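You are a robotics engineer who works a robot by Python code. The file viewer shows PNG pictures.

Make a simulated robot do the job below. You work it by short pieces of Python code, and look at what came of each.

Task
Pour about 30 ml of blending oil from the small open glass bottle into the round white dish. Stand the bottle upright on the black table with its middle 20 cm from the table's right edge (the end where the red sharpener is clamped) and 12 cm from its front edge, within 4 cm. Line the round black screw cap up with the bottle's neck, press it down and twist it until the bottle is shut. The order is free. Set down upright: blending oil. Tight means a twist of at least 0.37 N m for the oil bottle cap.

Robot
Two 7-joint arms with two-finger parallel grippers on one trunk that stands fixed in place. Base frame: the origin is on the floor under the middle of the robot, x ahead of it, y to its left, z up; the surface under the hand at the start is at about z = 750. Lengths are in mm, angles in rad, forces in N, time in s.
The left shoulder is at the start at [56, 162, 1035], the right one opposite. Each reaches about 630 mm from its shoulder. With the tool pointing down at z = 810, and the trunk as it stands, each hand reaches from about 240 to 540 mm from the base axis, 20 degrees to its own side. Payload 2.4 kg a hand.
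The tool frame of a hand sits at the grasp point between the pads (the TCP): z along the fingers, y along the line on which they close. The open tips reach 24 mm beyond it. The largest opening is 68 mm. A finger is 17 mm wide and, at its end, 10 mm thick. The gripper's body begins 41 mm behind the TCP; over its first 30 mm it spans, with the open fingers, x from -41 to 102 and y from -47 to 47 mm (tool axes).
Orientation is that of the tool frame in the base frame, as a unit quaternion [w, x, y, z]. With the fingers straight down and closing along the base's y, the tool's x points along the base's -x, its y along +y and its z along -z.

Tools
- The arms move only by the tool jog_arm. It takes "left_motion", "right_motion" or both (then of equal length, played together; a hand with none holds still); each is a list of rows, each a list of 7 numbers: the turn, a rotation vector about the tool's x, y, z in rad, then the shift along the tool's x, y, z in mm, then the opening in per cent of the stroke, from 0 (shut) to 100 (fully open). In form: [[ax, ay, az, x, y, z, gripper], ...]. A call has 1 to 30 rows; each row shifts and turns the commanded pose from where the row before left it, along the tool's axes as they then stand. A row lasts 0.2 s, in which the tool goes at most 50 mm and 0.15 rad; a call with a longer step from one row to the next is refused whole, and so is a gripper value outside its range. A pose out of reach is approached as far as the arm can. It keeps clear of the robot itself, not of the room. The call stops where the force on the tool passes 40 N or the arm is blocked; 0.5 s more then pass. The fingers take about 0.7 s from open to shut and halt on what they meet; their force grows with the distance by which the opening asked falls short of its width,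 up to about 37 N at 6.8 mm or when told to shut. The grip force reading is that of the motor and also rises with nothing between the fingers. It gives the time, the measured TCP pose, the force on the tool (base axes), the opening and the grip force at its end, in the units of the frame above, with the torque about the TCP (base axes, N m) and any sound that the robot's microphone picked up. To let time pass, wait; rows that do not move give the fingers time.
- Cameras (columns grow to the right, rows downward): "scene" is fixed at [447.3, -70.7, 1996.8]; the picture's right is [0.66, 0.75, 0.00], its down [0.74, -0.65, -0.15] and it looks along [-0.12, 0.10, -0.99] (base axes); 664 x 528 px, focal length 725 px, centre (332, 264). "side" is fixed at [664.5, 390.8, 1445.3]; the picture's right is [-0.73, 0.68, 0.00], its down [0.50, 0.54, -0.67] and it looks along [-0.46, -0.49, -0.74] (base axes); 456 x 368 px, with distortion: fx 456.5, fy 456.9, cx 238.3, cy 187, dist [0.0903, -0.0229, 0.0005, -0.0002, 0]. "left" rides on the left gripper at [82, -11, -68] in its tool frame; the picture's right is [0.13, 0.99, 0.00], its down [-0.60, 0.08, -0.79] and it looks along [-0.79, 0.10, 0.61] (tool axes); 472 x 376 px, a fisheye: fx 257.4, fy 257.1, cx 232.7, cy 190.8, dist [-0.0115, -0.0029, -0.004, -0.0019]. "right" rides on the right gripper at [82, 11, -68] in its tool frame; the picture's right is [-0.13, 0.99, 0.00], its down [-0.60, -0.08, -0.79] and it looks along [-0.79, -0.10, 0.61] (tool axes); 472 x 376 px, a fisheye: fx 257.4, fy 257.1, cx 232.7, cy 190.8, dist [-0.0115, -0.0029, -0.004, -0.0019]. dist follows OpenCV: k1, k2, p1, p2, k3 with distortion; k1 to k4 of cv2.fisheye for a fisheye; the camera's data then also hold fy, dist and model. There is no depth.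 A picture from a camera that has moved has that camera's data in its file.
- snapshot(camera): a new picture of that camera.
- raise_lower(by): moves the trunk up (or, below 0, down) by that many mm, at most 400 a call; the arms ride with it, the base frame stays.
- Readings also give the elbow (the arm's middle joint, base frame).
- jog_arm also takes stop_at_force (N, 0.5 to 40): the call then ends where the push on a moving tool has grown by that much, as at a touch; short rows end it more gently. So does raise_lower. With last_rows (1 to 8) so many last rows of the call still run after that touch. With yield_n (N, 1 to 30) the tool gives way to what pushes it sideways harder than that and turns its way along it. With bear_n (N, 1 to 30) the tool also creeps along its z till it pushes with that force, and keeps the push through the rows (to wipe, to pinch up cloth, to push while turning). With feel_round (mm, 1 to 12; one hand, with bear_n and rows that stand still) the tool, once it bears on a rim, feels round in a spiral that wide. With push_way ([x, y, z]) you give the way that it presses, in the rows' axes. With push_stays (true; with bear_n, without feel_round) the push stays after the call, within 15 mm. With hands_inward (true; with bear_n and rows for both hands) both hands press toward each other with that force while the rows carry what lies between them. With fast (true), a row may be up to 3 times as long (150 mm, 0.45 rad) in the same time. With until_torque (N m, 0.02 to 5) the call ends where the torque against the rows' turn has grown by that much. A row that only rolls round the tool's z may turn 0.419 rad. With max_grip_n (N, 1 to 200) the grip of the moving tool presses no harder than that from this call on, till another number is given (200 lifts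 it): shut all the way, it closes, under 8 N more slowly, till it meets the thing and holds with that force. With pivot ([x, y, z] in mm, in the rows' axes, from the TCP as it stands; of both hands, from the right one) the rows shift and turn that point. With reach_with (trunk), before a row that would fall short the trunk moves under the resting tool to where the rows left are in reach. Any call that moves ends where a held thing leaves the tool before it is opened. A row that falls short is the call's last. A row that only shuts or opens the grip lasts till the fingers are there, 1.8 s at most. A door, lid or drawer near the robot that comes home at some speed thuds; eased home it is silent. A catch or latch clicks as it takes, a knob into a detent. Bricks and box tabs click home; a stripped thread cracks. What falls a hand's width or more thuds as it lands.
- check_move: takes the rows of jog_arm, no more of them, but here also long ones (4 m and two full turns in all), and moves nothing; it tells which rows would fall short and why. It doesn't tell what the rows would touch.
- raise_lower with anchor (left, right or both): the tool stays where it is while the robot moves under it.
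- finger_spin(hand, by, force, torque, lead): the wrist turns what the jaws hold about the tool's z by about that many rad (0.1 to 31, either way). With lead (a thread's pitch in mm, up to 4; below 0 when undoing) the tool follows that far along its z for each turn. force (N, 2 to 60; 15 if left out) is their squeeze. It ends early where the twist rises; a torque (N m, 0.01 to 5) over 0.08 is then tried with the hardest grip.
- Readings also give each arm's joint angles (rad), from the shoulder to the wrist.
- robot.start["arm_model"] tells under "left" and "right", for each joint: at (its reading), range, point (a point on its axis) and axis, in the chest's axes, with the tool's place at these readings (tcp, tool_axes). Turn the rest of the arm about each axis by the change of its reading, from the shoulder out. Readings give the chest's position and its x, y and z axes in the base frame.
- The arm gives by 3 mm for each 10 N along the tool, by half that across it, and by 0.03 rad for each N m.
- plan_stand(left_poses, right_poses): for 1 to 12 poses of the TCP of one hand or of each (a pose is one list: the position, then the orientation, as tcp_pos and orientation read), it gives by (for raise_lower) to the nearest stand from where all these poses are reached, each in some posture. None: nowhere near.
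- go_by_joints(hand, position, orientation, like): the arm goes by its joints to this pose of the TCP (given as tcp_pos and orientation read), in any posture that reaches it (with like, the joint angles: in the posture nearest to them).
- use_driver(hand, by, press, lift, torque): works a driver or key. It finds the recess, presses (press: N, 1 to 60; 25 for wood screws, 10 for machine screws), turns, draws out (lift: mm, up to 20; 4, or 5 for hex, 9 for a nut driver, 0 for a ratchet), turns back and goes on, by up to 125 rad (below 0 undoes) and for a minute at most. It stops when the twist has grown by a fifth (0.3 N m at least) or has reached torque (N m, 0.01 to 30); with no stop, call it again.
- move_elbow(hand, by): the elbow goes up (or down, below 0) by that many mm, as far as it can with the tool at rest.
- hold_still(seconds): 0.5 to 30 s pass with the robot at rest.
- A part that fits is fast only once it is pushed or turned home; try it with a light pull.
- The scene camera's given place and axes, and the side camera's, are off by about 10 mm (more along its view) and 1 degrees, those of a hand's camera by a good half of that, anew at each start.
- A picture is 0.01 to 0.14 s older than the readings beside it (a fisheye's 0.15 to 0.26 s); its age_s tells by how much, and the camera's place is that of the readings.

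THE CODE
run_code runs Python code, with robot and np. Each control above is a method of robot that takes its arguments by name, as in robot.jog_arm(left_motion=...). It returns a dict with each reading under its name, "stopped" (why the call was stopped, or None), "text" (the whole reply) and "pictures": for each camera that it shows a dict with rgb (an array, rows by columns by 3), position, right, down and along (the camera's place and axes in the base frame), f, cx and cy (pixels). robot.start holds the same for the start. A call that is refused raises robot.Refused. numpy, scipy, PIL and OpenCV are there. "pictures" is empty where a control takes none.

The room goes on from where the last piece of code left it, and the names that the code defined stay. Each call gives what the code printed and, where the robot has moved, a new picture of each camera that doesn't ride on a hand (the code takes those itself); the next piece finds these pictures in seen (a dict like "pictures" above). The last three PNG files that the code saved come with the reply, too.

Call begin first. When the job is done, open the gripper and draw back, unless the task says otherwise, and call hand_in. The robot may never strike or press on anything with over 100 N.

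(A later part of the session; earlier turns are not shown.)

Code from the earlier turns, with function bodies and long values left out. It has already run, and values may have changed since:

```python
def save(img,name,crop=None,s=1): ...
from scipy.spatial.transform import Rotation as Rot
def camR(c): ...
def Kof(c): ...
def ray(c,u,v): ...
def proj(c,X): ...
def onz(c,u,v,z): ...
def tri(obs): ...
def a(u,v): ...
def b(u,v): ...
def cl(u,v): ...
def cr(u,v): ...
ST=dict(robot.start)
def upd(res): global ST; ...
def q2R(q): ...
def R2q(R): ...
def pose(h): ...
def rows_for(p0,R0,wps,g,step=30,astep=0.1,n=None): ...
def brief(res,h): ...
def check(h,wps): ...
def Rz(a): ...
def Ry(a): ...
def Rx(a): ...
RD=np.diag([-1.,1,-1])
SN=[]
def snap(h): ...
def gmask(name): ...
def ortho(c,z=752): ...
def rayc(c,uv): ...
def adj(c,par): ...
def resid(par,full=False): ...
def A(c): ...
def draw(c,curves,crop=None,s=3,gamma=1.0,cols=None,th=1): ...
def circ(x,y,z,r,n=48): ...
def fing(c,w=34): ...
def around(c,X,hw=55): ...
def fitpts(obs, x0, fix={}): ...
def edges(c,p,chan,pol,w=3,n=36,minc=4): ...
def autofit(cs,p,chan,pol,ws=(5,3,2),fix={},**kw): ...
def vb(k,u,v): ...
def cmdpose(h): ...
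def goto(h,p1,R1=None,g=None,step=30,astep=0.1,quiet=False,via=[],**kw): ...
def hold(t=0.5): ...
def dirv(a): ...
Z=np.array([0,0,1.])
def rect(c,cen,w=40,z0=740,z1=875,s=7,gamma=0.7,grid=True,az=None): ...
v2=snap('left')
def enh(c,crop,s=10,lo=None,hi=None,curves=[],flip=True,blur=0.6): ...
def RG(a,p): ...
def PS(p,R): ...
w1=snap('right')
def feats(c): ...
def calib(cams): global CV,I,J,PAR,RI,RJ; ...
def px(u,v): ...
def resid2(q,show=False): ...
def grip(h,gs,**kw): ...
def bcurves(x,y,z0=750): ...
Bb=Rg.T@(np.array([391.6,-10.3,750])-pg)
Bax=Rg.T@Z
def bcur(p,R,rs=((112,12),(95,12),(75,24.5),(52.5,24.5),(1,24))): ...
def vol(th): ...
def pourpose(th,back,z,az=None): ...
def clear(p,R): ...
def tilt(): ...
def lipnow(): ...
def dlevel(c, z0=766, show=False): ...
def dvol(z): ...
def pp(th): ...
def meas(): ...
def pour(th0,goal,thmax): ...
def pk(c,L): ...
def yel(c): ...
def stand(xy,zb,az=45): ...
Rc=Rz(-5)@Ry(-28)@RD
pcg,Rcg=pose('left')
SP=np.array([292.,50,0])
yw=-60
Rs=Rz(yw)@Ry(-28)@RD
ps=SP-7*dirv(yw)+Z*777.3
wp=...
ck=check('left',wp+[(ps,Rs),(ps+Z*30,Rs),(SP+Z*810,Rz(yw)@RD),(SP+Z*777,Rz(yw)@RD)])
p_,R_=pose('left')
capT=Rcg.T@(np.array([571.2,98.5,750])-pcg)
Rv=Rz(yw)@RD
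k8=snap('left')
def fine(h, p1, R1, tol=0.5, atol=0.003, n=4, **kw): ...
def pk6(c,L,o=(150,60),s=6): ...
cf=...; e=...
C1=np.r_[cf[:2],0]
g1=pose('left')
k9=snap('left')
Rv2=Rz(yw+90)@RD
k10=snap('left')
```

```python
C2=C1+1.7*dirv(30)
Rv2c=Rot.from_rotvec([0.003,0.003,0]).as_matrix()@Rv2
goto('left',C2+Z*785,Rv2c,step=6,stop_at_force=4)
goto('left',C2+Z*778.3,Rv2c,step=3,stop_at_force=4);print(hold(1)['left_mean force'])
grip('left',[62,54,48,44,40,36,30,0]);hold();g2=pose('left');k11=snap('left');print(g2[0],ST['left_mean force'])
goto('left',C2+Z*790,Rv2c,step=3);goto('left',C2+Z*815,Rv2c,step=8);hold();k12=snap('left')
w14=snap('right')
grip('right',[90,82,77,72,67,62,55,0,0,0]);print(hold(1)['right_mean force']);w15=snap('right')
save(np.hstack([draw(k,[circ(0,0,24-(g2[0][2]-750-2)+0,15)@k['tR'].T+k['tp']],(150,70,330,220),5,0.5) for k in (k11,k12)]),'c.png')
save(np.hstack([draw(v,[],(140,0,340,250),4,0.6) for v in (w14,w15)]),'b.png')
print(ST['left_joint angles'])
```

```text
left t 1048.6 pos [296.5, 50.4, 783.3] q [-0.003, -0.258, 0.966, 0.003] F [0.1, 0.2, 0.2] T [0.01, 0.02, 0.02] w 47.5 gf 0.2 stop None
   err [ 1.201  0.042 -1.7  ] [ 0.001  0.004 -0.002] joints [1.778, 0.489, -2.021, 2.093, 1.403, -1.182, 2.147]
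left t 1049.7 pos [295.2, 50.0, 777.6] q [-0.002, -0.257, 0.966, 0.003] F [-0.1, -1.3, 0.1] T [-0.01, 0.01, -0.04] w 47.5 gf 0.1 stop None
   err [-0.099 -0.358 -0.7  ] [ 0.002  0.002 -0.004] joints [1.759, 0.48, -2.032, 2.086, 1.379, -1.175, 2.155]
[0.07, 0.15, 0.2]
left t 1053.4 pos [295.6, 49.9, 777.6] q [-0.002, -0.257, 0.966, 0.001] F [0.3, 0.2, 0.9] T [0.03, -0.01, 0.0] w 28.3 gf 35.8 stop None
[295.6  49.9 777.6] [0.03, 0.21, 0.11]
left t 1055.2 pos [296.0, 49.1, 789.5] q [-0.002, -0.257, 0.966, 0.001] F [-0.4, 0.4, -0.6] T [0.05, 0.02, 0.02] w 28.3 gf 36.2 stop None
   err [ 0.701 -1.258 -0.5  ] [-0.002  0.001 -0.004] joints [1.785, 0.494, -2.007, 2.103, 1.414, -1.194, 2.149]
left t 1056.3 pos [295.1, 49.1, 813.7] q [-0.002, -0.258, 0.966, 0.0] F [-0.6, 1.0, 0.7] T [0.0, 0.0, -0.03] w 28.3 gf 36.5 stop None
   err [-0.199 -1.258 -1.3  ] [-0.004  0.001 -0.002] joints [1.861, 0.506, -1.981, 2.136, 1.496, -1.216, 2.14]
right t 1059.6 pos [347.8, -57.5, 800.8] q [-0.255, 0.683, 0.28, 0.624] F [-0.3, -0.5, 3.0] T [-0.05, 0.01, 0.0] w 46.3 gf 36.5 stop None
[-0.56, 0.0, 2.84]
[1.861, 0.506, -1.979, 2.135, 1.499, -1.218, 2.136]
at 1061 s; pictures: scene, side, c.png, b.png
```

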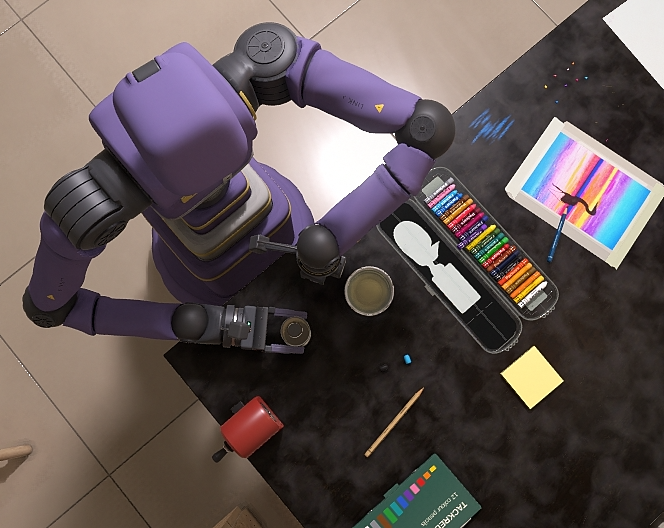

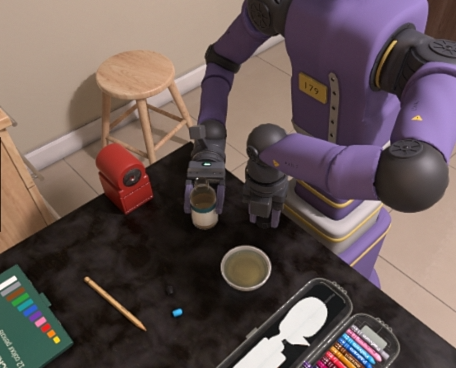

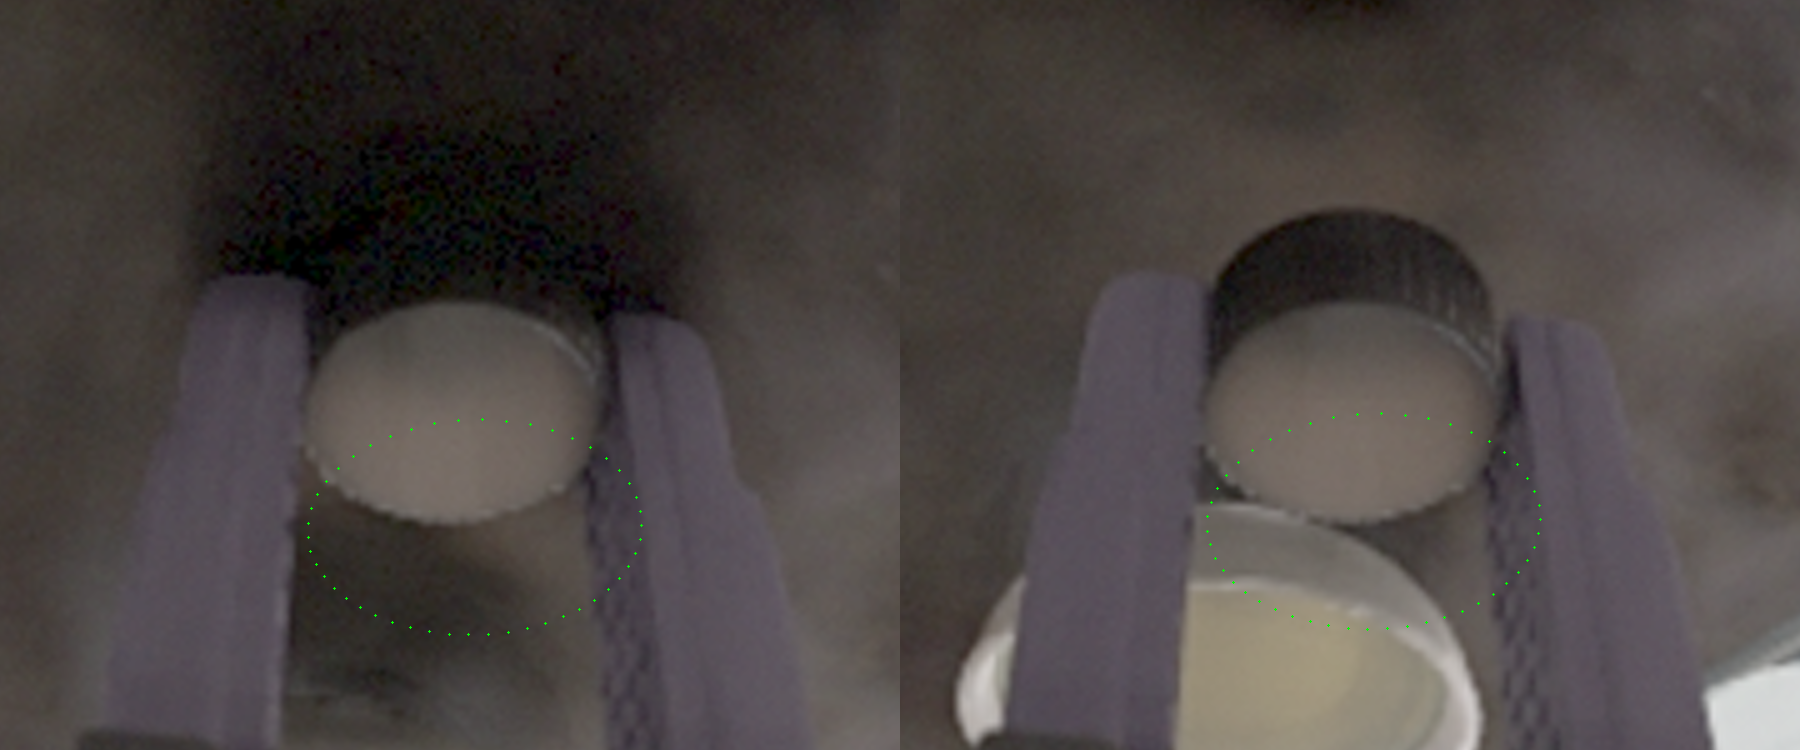

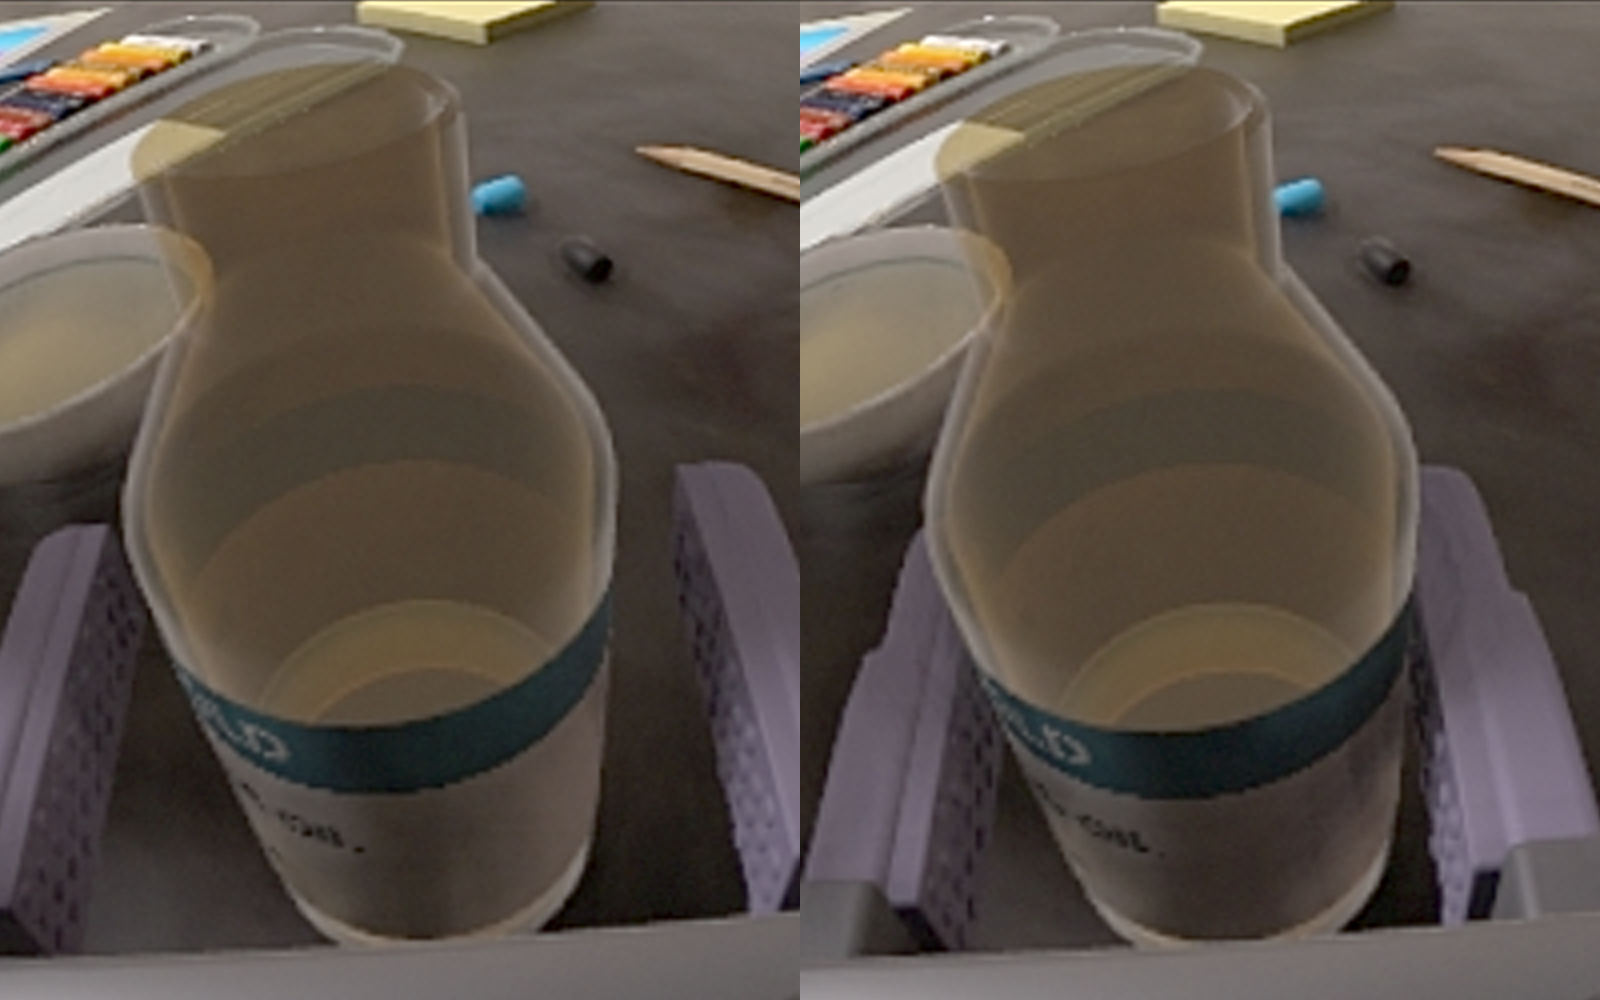

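```python
p_,R_=pose('right');NK=p_+R_@(Bb+Bax*111);print('neck',NK);NK=np.r_[NK[:2],0]
TL=Rot.from_rotvec([0.003,0.003,0]).as_matrix()
def RV(y): return TL@Rz(y)@RD
y1=-25
ck=check('left',[(C2+Z*915,RV(y1)),(NK+Z*910,RV(y1)),(NK+Z*878,RV(y1)),(NK+Z*876,RV(y1-90)),(NK+Z*874,RV(y1-180))])
goto('left',C2+Z*915,RV(y1),step=15,astep=0.12)
goto('left',NK+Z*905,RV(y1),step=12,stop_at_force=5);hold(1);brief(ST,'right')
m1=snap('left');m2=snap('right')
save(np.hstack([draw(m1,[circ(NK[0],NK[1],861,12),circ(0,0,12.6,15)@m1['tR'].T+m1['tp'],circ(0,0,27.6,15)@m1['tR'].T+m1['tp']],(160,50,320,210),6,0.5,cols=[(0,255,0),(255,0,0),(255,0,0)]),draw(m2,[circ(NK[0],NK[1],861,12)],(135,0,295,160),6,0.6)]),'c.png')
```

```text
neck [353.16  -51.662 861.392]
every row is in reach
left t 1062.7 pos [296.3, 49.5, 913.7] q [-0.002, 0.219, 0.976, 0.0] F [0.5, -0.2, 0.0] T [0.02, 0.01, 0.01] w 28.3 gf 37.0 stop None
   err [ 1.001 -0.858 -1.3  ] [-0.002  0.001 -0.005] joints [2.044, 0.567, -1.731, 2.147, 1.815, -1.438, 1.1]
left t 1067.9 pos [353.0, -54.0, 902.9] q [0.0, 0.217, 0.976, -0.001] F [0.4, -0.4, 0.7] T [-0.02, 0.0, 0.01] w 28.3 gf 36.3 stop None
   err [-0.16  -2.338 -2.1  ] [-0.005 -0.003 -0.001] joints [1.969, 0.101, -1.73, 1.55, 1.822, -1.443, 0.976]
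right t 1068.9 pos [348.6, -56.7, 800.0] q [-0.256, 0.683, 0.281, 0.624] F [-0.3, 1.0, 4.0] T [-0.03, 0.04, 0.02] w 46.3 gf 36.7 stop None
at 1069 s; pictures: scene, side, c.png
```

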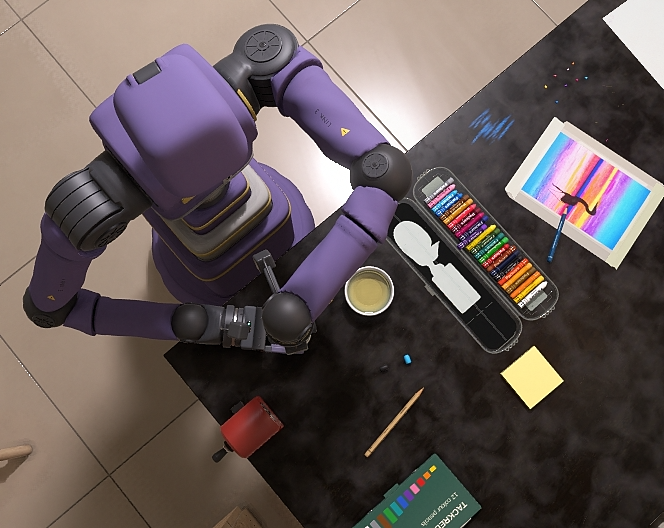

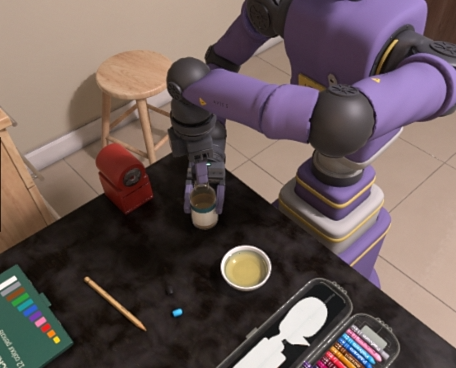

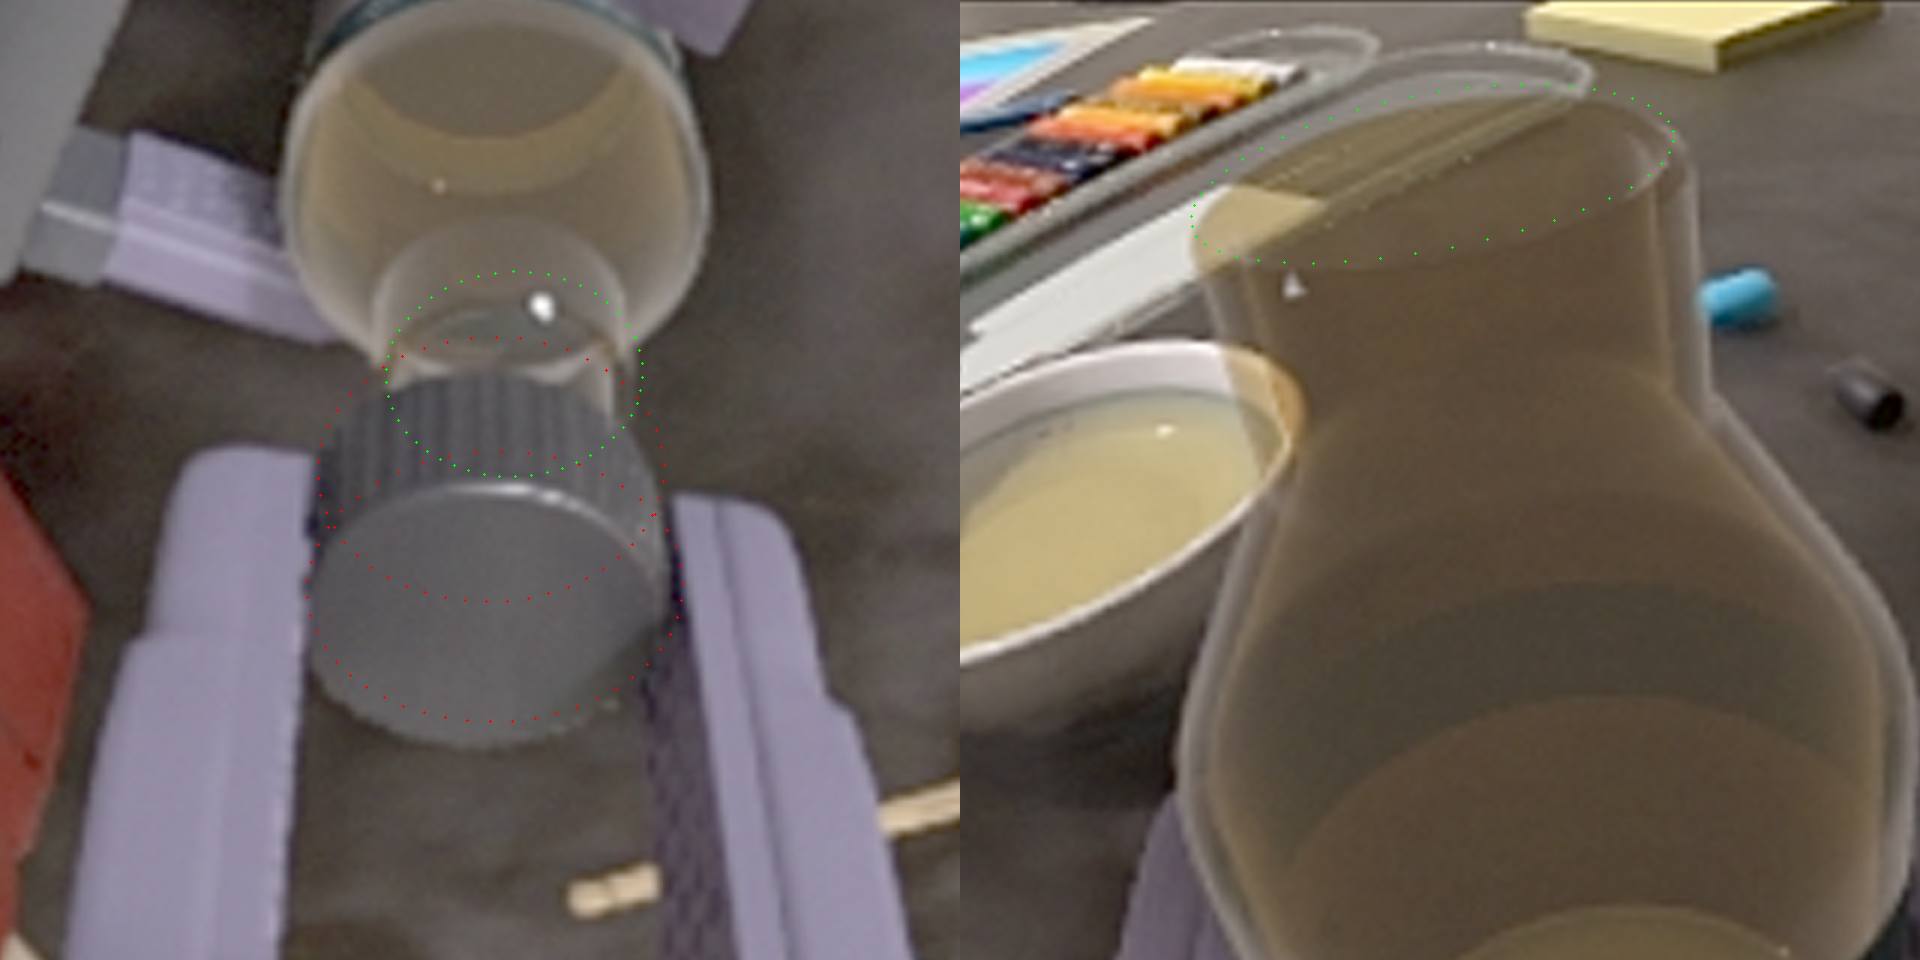

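```python
NC=NK+np.array([0.2,1.7,0])
TL=Rot.from_rotvec([0.006,0.004,0]).as_matrix()
goto('left',NC+Z*906,RV(y1-90),astep=0.12,stop_at_force=5);hold(1);m3=snap('left')
goto('left',NC+Z*906,RV(y1),astep=0.12,stop_at_force=5);hold(1);m4=snap('left')
goto('left',NC+Z*896,RV(y1),step=3,stop_at_force=3);hold(1);m5=snap('right');m6=snap('left')
save(np.hstack([draw(m,[],(190,70,300,190),8,0.5) for m in (m3,m4)]),'c.png')
save(np.hstack([draw(m5,[],(150,0,290,110),8,0.6),draw(m6,[],(190,70,300,180),8,0.5)]),'b.png')
```

```text
left t 1072.2 pos [352.2, -50.7, 904.8] q [-0.003, 0.843, 0.537, -0.001] F [-0.1, 0.1, 0.2] T [0.02, 0.03, -0.01] w 28.3 gf 36.4 stop None
   err [-1.16  -0.738 -1.2  ] [-0.002  0.001 -0.   ] joints [1.888, 0.115, -1.642, 1.553, 1.745, -1.527, -0.581]
left t 1077.0 pos [353.9, -50.6, 905.2] q [-0.005, 0.217, 0.976, 0.001] F [0.7, 0.0, 0.2] T [0.01, -0.04, -0.01] w 28.3 gf 36.4 stop None
   err [ 0.54  -0.638 -0.8  ] [-0.002  0.005 -0.001] joints [1.962, 0.112, -1.724, 1.559, 1.82, -1.456, 0.972]
left t 1079.1 pos [352.3, -50.0, 894.6] q [-0.005, 0.217, 0.976, 0.001] F [-0.8, -1.6, -0.3] T [0.01, 0.01, -0.02] w 28.3 gf 36.1 stop None
   err [-1.06  -0.038 -1.4  ] [-0.002  0.005 -0.001] joints [1.939, 0.11, -1.74, 1.562, 1.798, -1.436, 0.977]
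at 1080 s; pictures: scene, side, c.png, b.png
```

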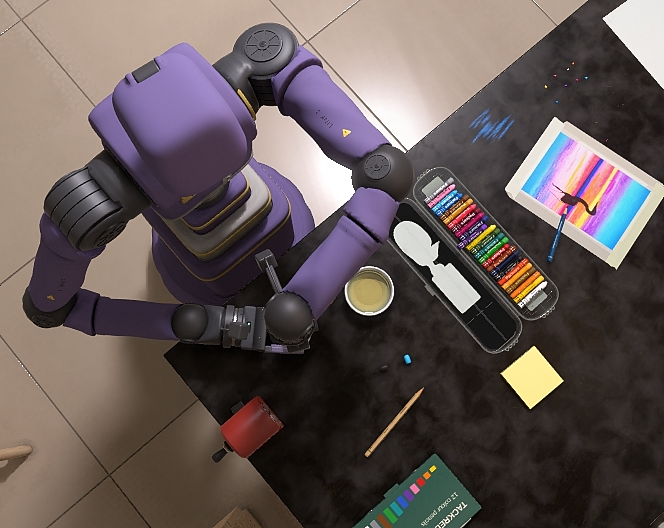

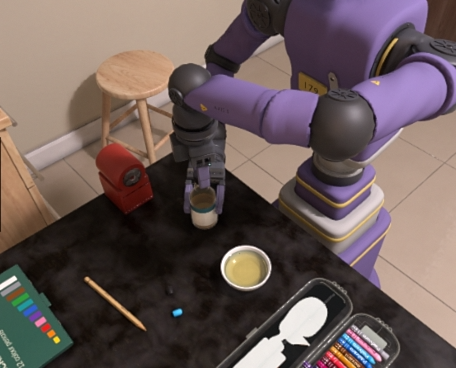

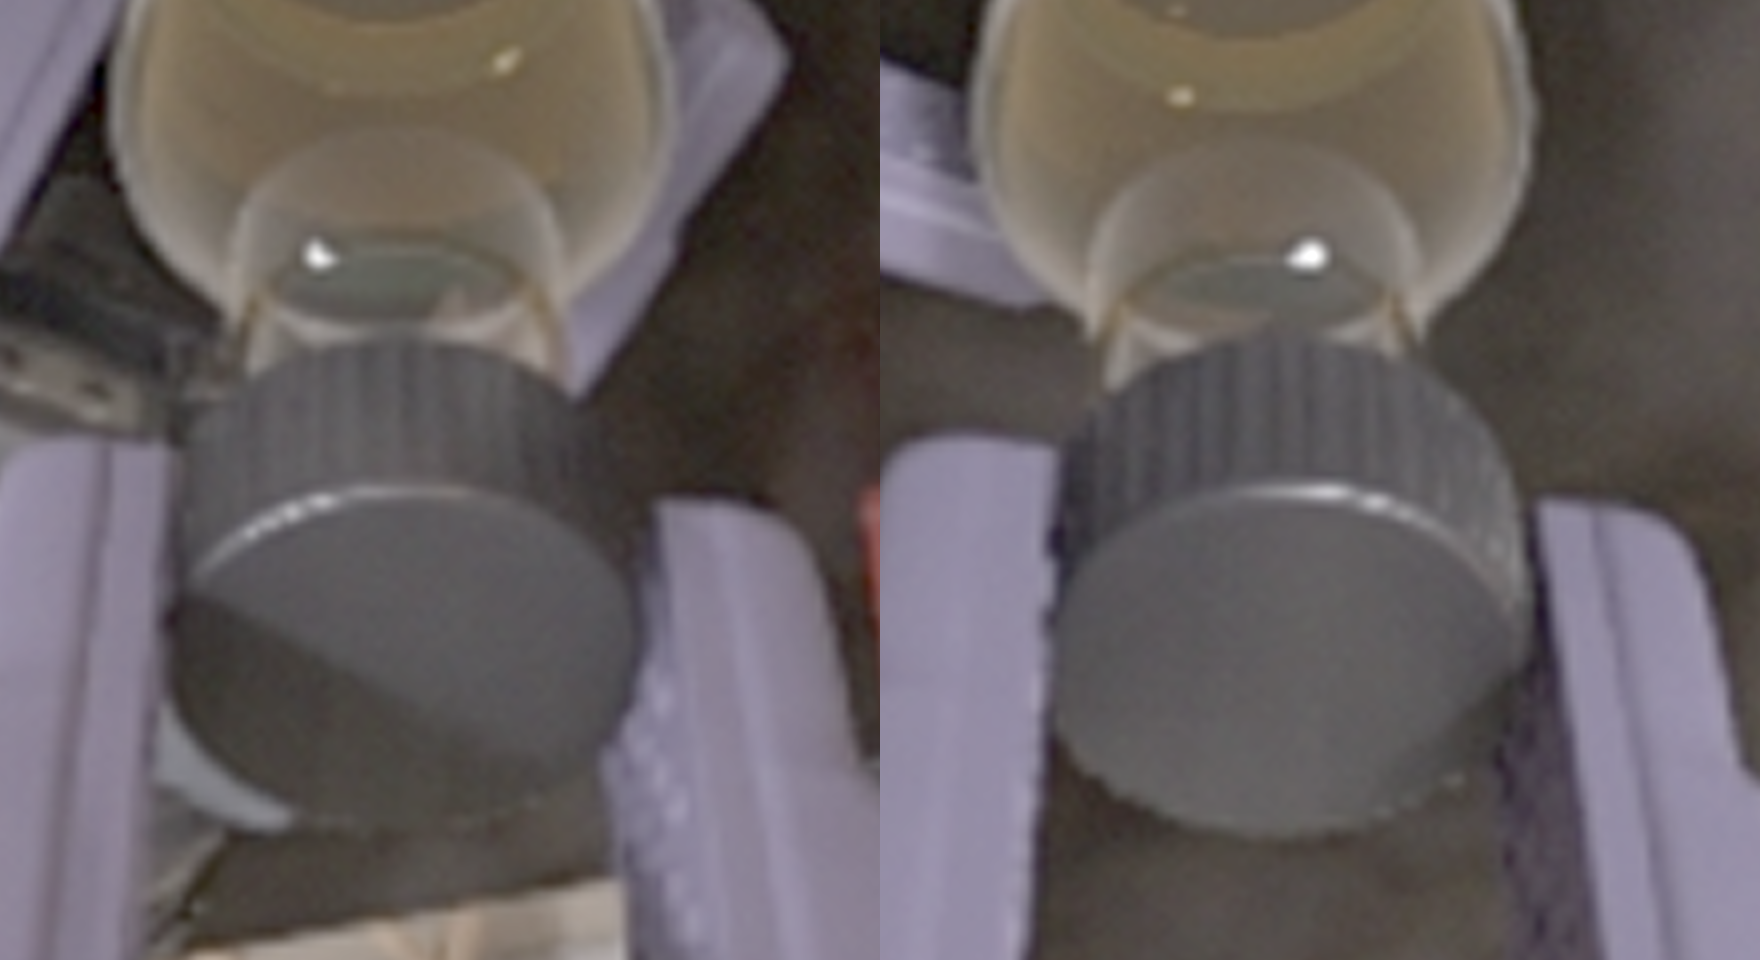

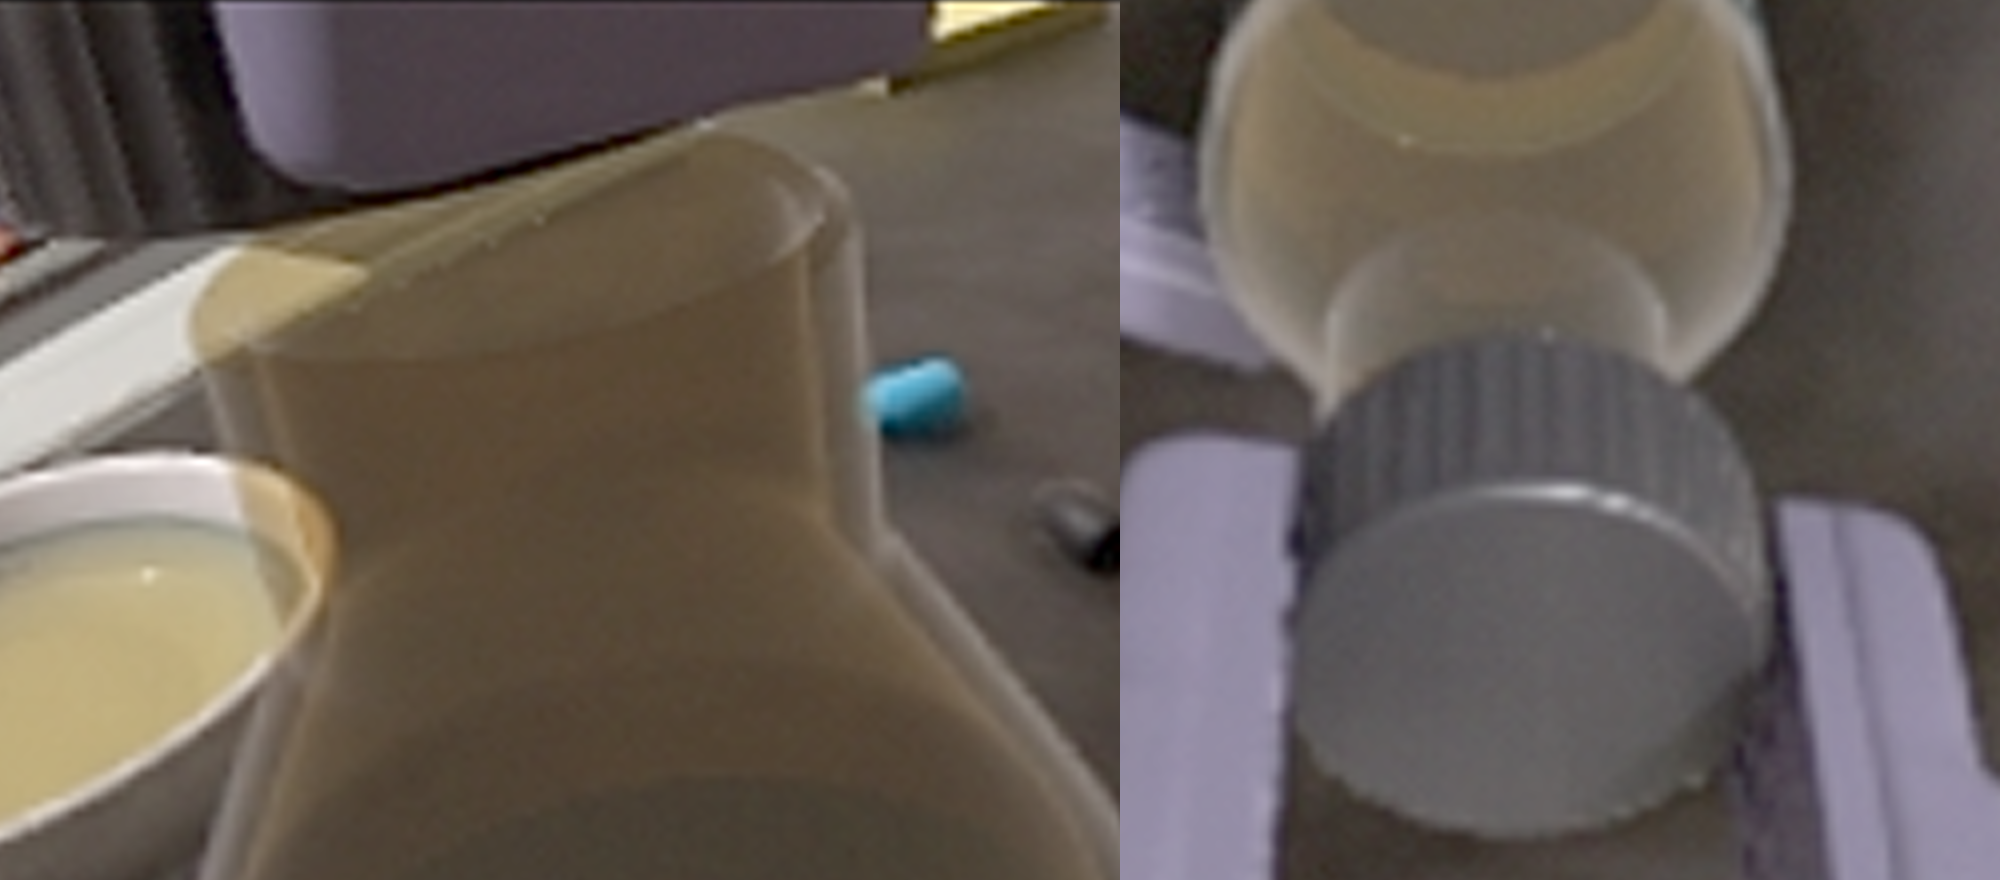

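```python
NC=NC-1.6*dirv(65)-0.4*dirv(-25)
goto('left',NC+Z*899,RV(y1),step=3,stop_at_force=3);hold(1);m7=snap('left')
goto('left',NC+Z*893,RV(y1),step=2,stop_at_force=3);hold(1);m8=snap('left');m9=snap('right')
save(np.hstack([draw(m,[],(190,70,300,190),8,0.5) for m in (m7,m8)]),'c.png')
def tc(z,r,m): return circ(0,0,z,r)@m['tR'].T+m['tp']
save(draw(m9,[tc(27.6,15,m8),circ(NK[0],NK[1],861,12)],(120,0,300,110),8,0.6,cols=[(255,0,0),(0,255,0)]),'b.png')
```

```text
left t 1081.0 pos [352.4, -51.8, 898.5] q [-0.005, 0.217, 0.976, 0.001] F [0.7, -0.3, -0.7] T [-0.01, 0.01, 0.0] w 28.3 gf 36.0 stop None
   err [ 0.079 -0.557 -0.5  ] [-0.002  0.005 -0.001] joints [1.944, 0.108, -1.733, 1.564, 1.805, -1.443, 0.981]
left t 1082.9 pos [353.8, -51.7, 892.4] q [-0.005, 0.217, 0.976, 0.001] F [-0.3, -0.4, -0.1] T [0.0, -0.01, 0.02] w 28.3 gf 36.0 stop None
   err [ 1.479 -0.457 -0.6  ] [-0.002  0.005 -0.001] joints [1.932, 0.106, -1.742, 1.566, 1.791, -1.431, 0.984]
at 1084 s; pictures: scene, side, c.png, b.png
```

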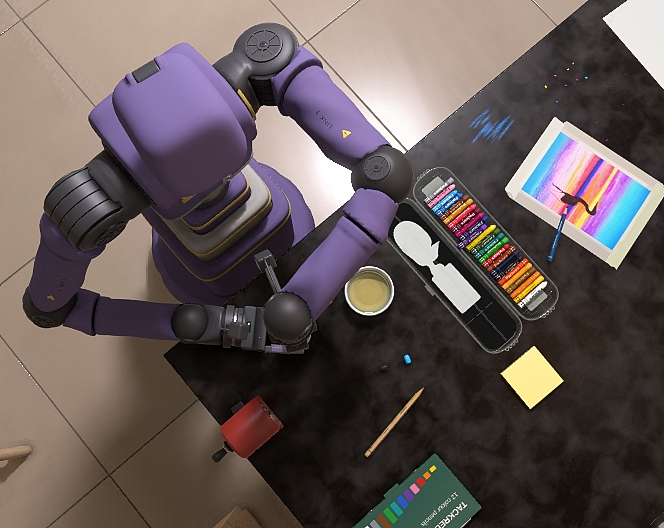

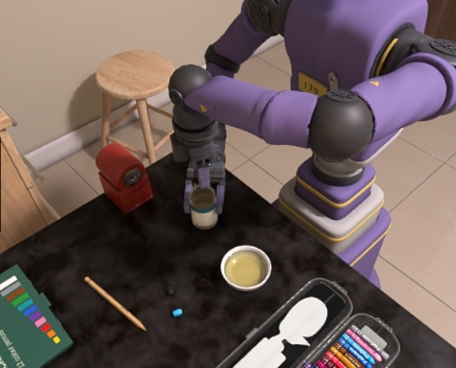

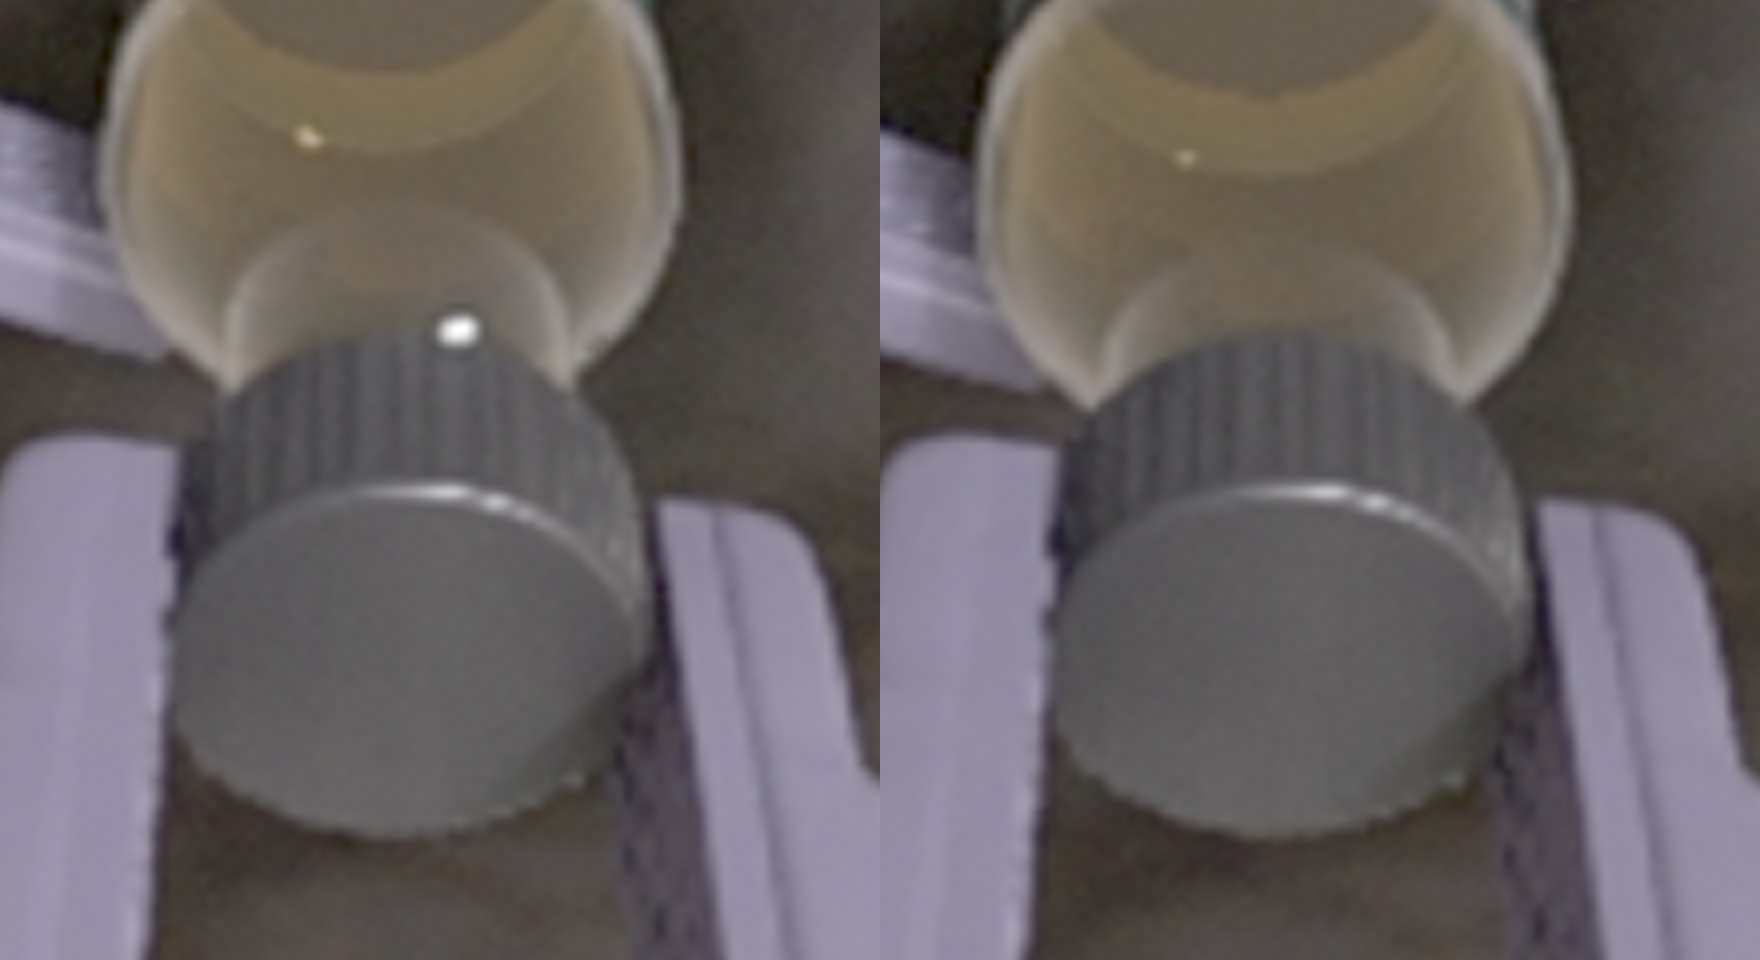

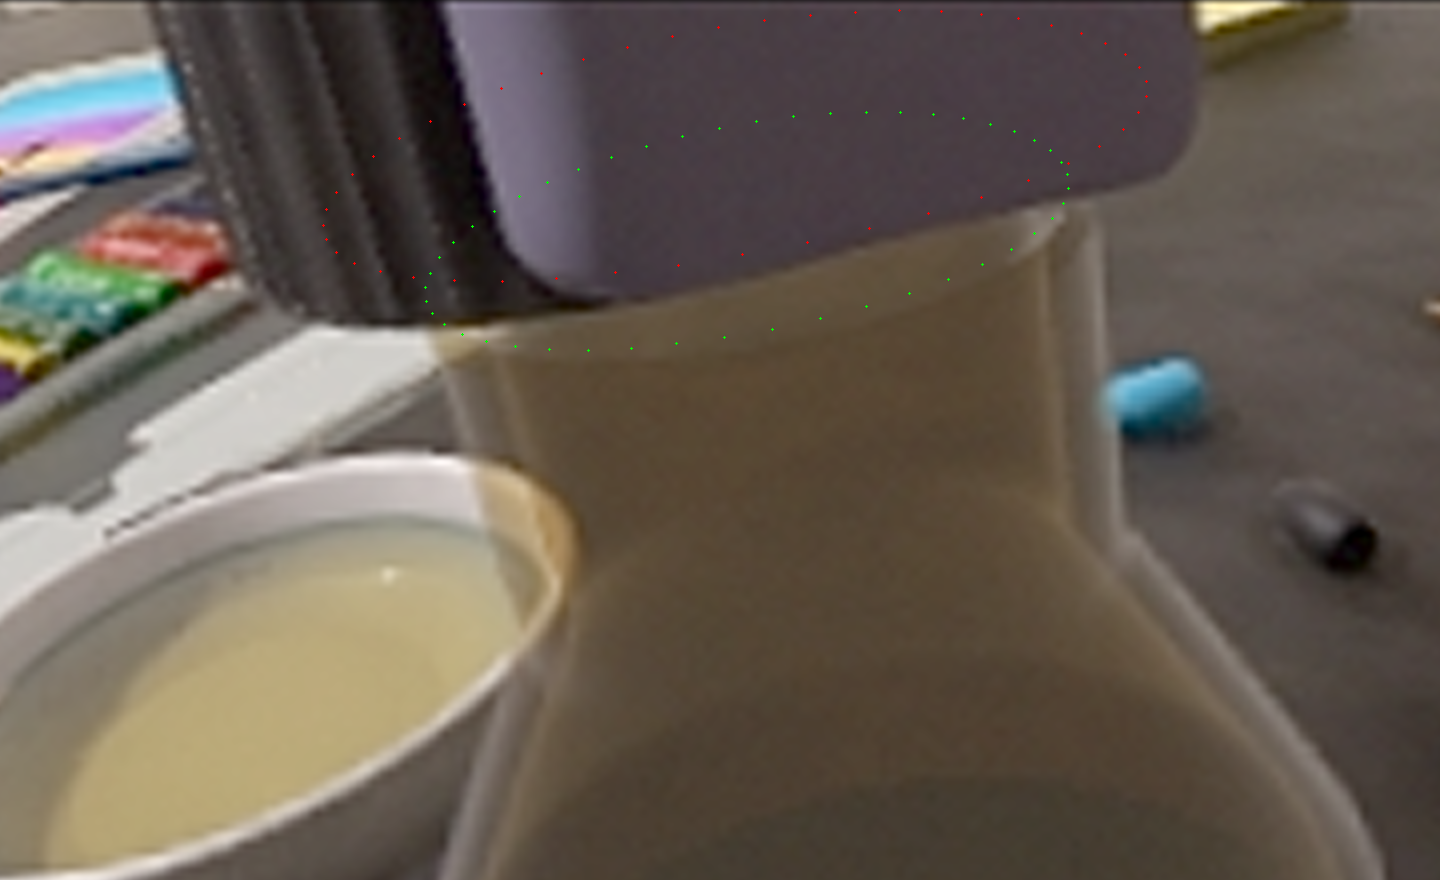

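```python
for nm,m in (('k8',k8),('k9',k9),('k11',k11),('k12',k12),('m1',m1),('m8',m8),('v2',v2),('m9',m9),('w1',w1)):
    print(nm,m['tR'].T@(m['position']-m['tp']),m['tR'].T@m['along'],m['tp'])
def toolcam(h):
    L=[m for m in SN if m['name']==h];c=dict(L[-1])
    for k in('right','down','along'): c[k]=np.mean([m['tR'].T@m[k] for m in L],0);c[k]/=np.linalg.norm(c[k])
    c['position']=np.median([m['tR'].T@(m['position']-m['tp']) for m in L],0);return c
TCL=toolcam('left');print(TCL['position'])
def asT(m): c=dict(TCL);c['rgb']=m['rgb'];return c
t8=asT(m8)
top=pk6(t8,[(176,665),(410,490),(640,655),(400,838),(250,790),(560,785),(240,550),(570,540)],(190,70),8)
print('top free',fitpts(top,[0,0,12,15]));print('top r15',fitpts(top,[0,0,12,15],{3:15}));print('top z12.6',fitpts(top,[0,0,12,15],{2:12.6}))
def fg(w): return [np.array([[x,sy*y,23.5] for x in np.linspace(-8,8,8) for y in (w,w+10)]+[[8,sy*w,z] for z in np.linspace(-30,23.5,20)]) for sy in(-1,1)]
save(draw(t8,fg(15)+[circ(0,0,12.6,15),circ(0,0,27.6,15)],(180,80,310,200),8,0.5,cols=[(0,255,0)]*2+[(255,0,0)]*2),'c.png')
save(draw(m9,[f@m8['tR'].T+m8['tp'] for f in fg(15)]+[tc(27.6,15,m8)],(120,0,300,110),8,0.6,cols=[(0,255,0),(0,255,255),(255,0,0)],th=2),'b.png')
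```

```text
k8 [ 81.884  -9.474 -67.855] [-0.785  0.103  0.611] [292.7  49.  798.8]
k9 [ 83.142 -10.792 -67.875] [-0.786  0.103  0.61 ] [296.   48.9 775.7]
k11 [ 82.221 -12.195 -66.361] [-0.787  0.103  0.608] [295.6  49.9 777.6]
k12 [ 82.29  -12.05  -66.909] [-0.788  0.103  0.607] [295.3  49.2 813.5]
m1 [ 79.503 -11.005 -67.113] [-0.787  0.104  0.608] [352.8 -54.1 903. ]
m8 [ 82.516 -10.808 -66.26 ] [-0.788  0.102  0.607] [353.7 -51.7 892.5]
v2 [ 82.573 -10.287 -66.103] [-0.786  0.101  0.609] [365.   30.  880.3]
m9 [ 83.184  13.184 -68.386] [-0.787 -0.104  0.608] [348.7 -56.9 799.9]
w1 [ 83.609  13.603 -68.255] [-0.785 -0.104  0.61 ] [380.5 -21.5 916.6]
[ 81.197 -10.753 -66.827]
top free (array([ 4.719, -1.201,  6.62 , 13.302]), np.float64(0.5547513704022977))
top r15 (array([-5.68 ,  0.659, 17.165, 15.   ]), np.float64(0.5547560786586415))
top z12.6 (array([-1.178, -0.146, 12.6  , 14.265]), np.float64(0.5547514244226519))
at 1084 s; pictures: c.png, b.png
```

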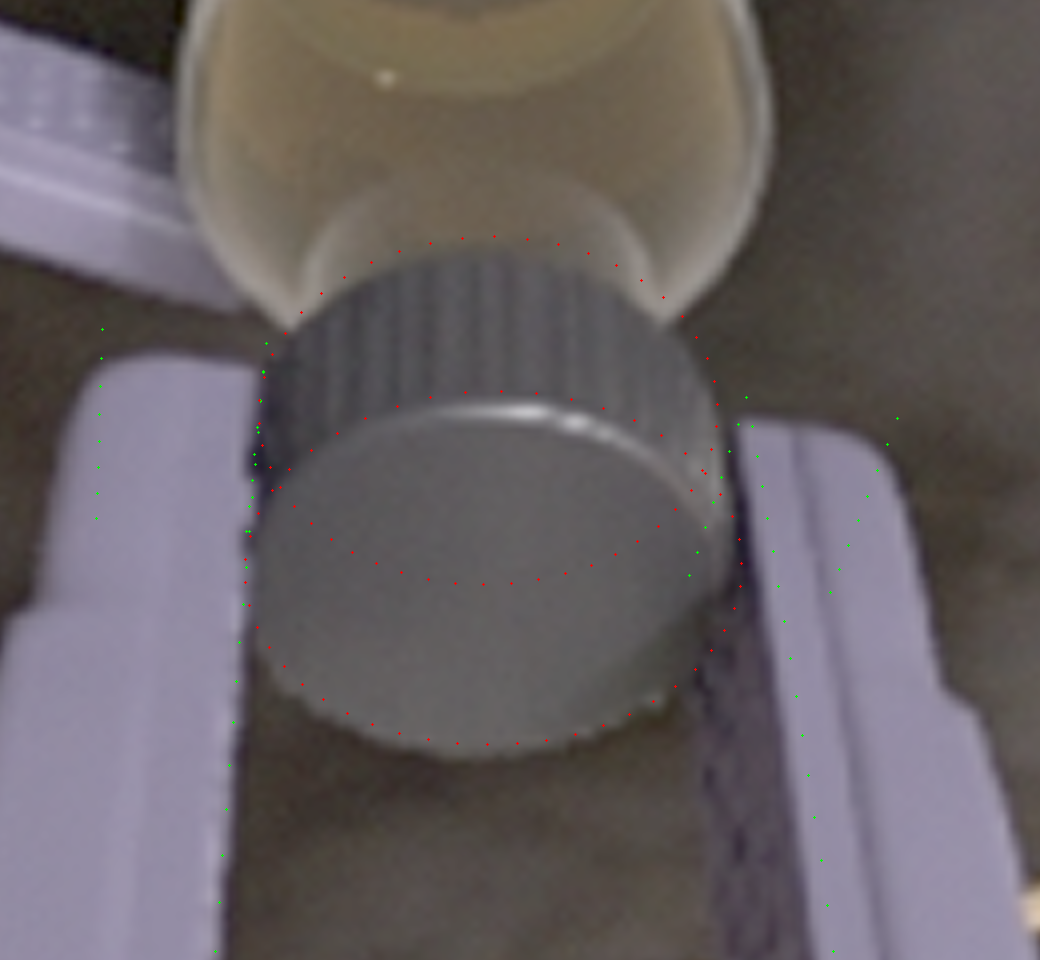

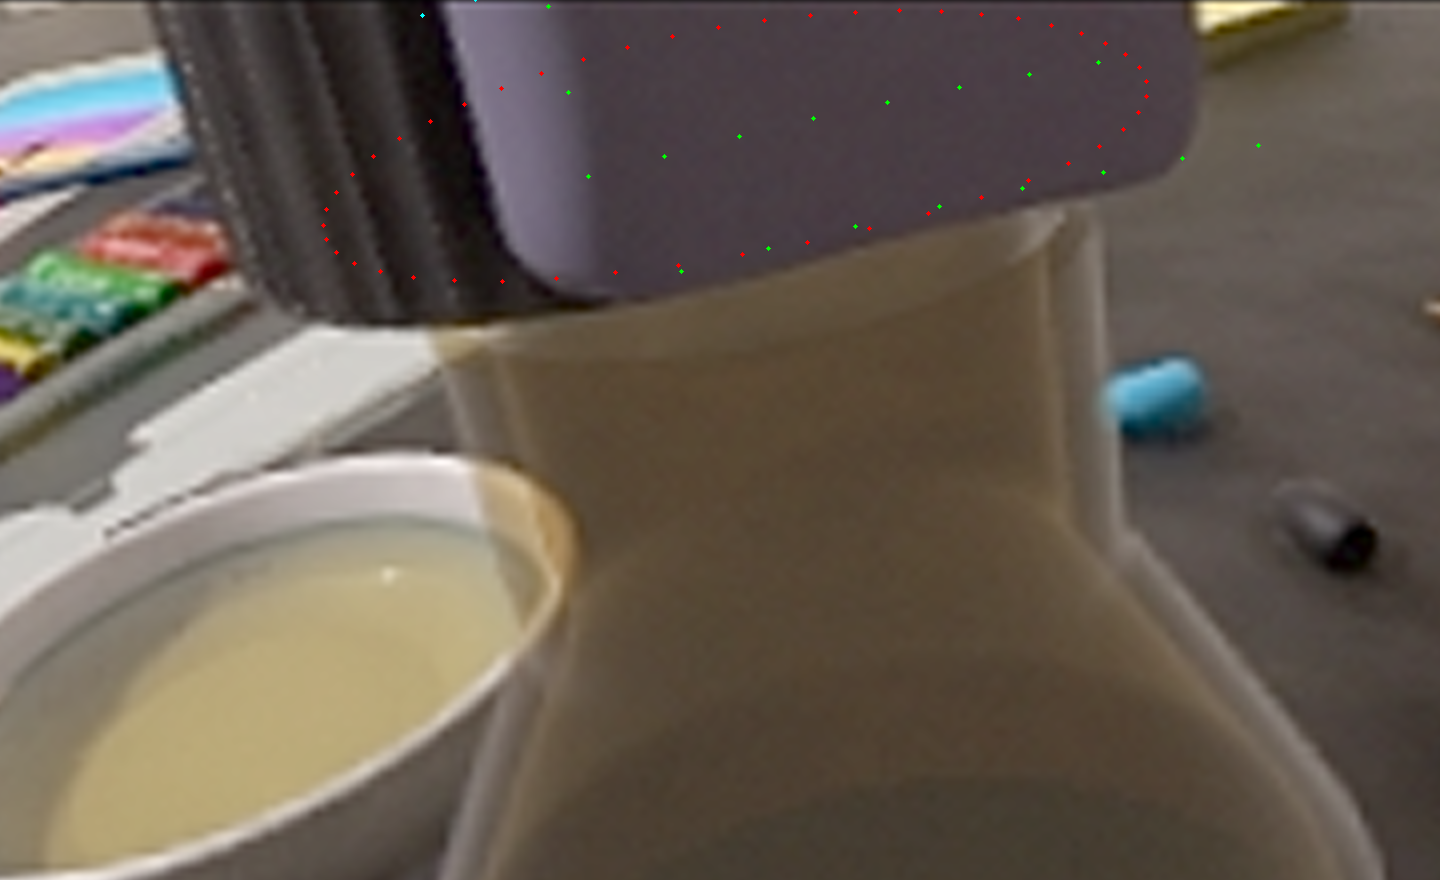

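```python
def azs(m,L,o=(120,0),s=8):
    out=[]
    for _,u,v in pk6(m,L,o,s):
        d=ray(A(m),u,v);out.append(np.degrees(np.arctan2(d[1],d[0])))
    return np.array(out)
dist=np.linalg.norm(A(m9)['position'][:2]-NK[:2]);print(dist)
cL_=azs(m9,[(160,20),(200,140),(240,255)]);nL=azs(m9,[(435,350),(465,450)]);nR=azs(m9,[(1102,240),(1118,480)])
print(cL_,nL,nR);cen=(nL.mean()+nR.mean())/2;print('neck r',dist*np.sin(np.radians(nL.mean()-cen)),'cap left edge',dist*np.sin(np.radians(cL_.mean()-cen)),cen)
NC=NC+2.0*dirv(-25)-0.5*dirv(65)
goto('left',NC+Z*893,RV(y1),step=1,stop_at_force=3);hold(1);m10=snap('left');m11=snap('right')
save(draw(m10,[],(190,70,300,190),8,0.5),'c.png')
save(draw(m11,[],(120,0,300,110),8,0.6),'b.png')
```

```text
75.92801152822385
[65.045 65.059 65.049] [60.751 60.767] [41.638 41.825]
neck r 12.549572154572894 cap left edge 18.119064434955902 51.24493230501768
left t 1085.0 pos [351.7, -53.8, 892.1] q [-0.005, 0.217, 0.976, 0.001] F [0.2, -0.7, 0.3] T [0.02, 0.04, -0.02] w 28.3 gf 35.8 stop None
   err [-2.223 -1.258 -0.9  ] [-0.002  0.005 -0.001] joints [1.93, 0.099, -1.742, 1.555, 1.791, -1.433, 0.981]
at 1086 s; pictures: scene, side, c.png, b.png
```

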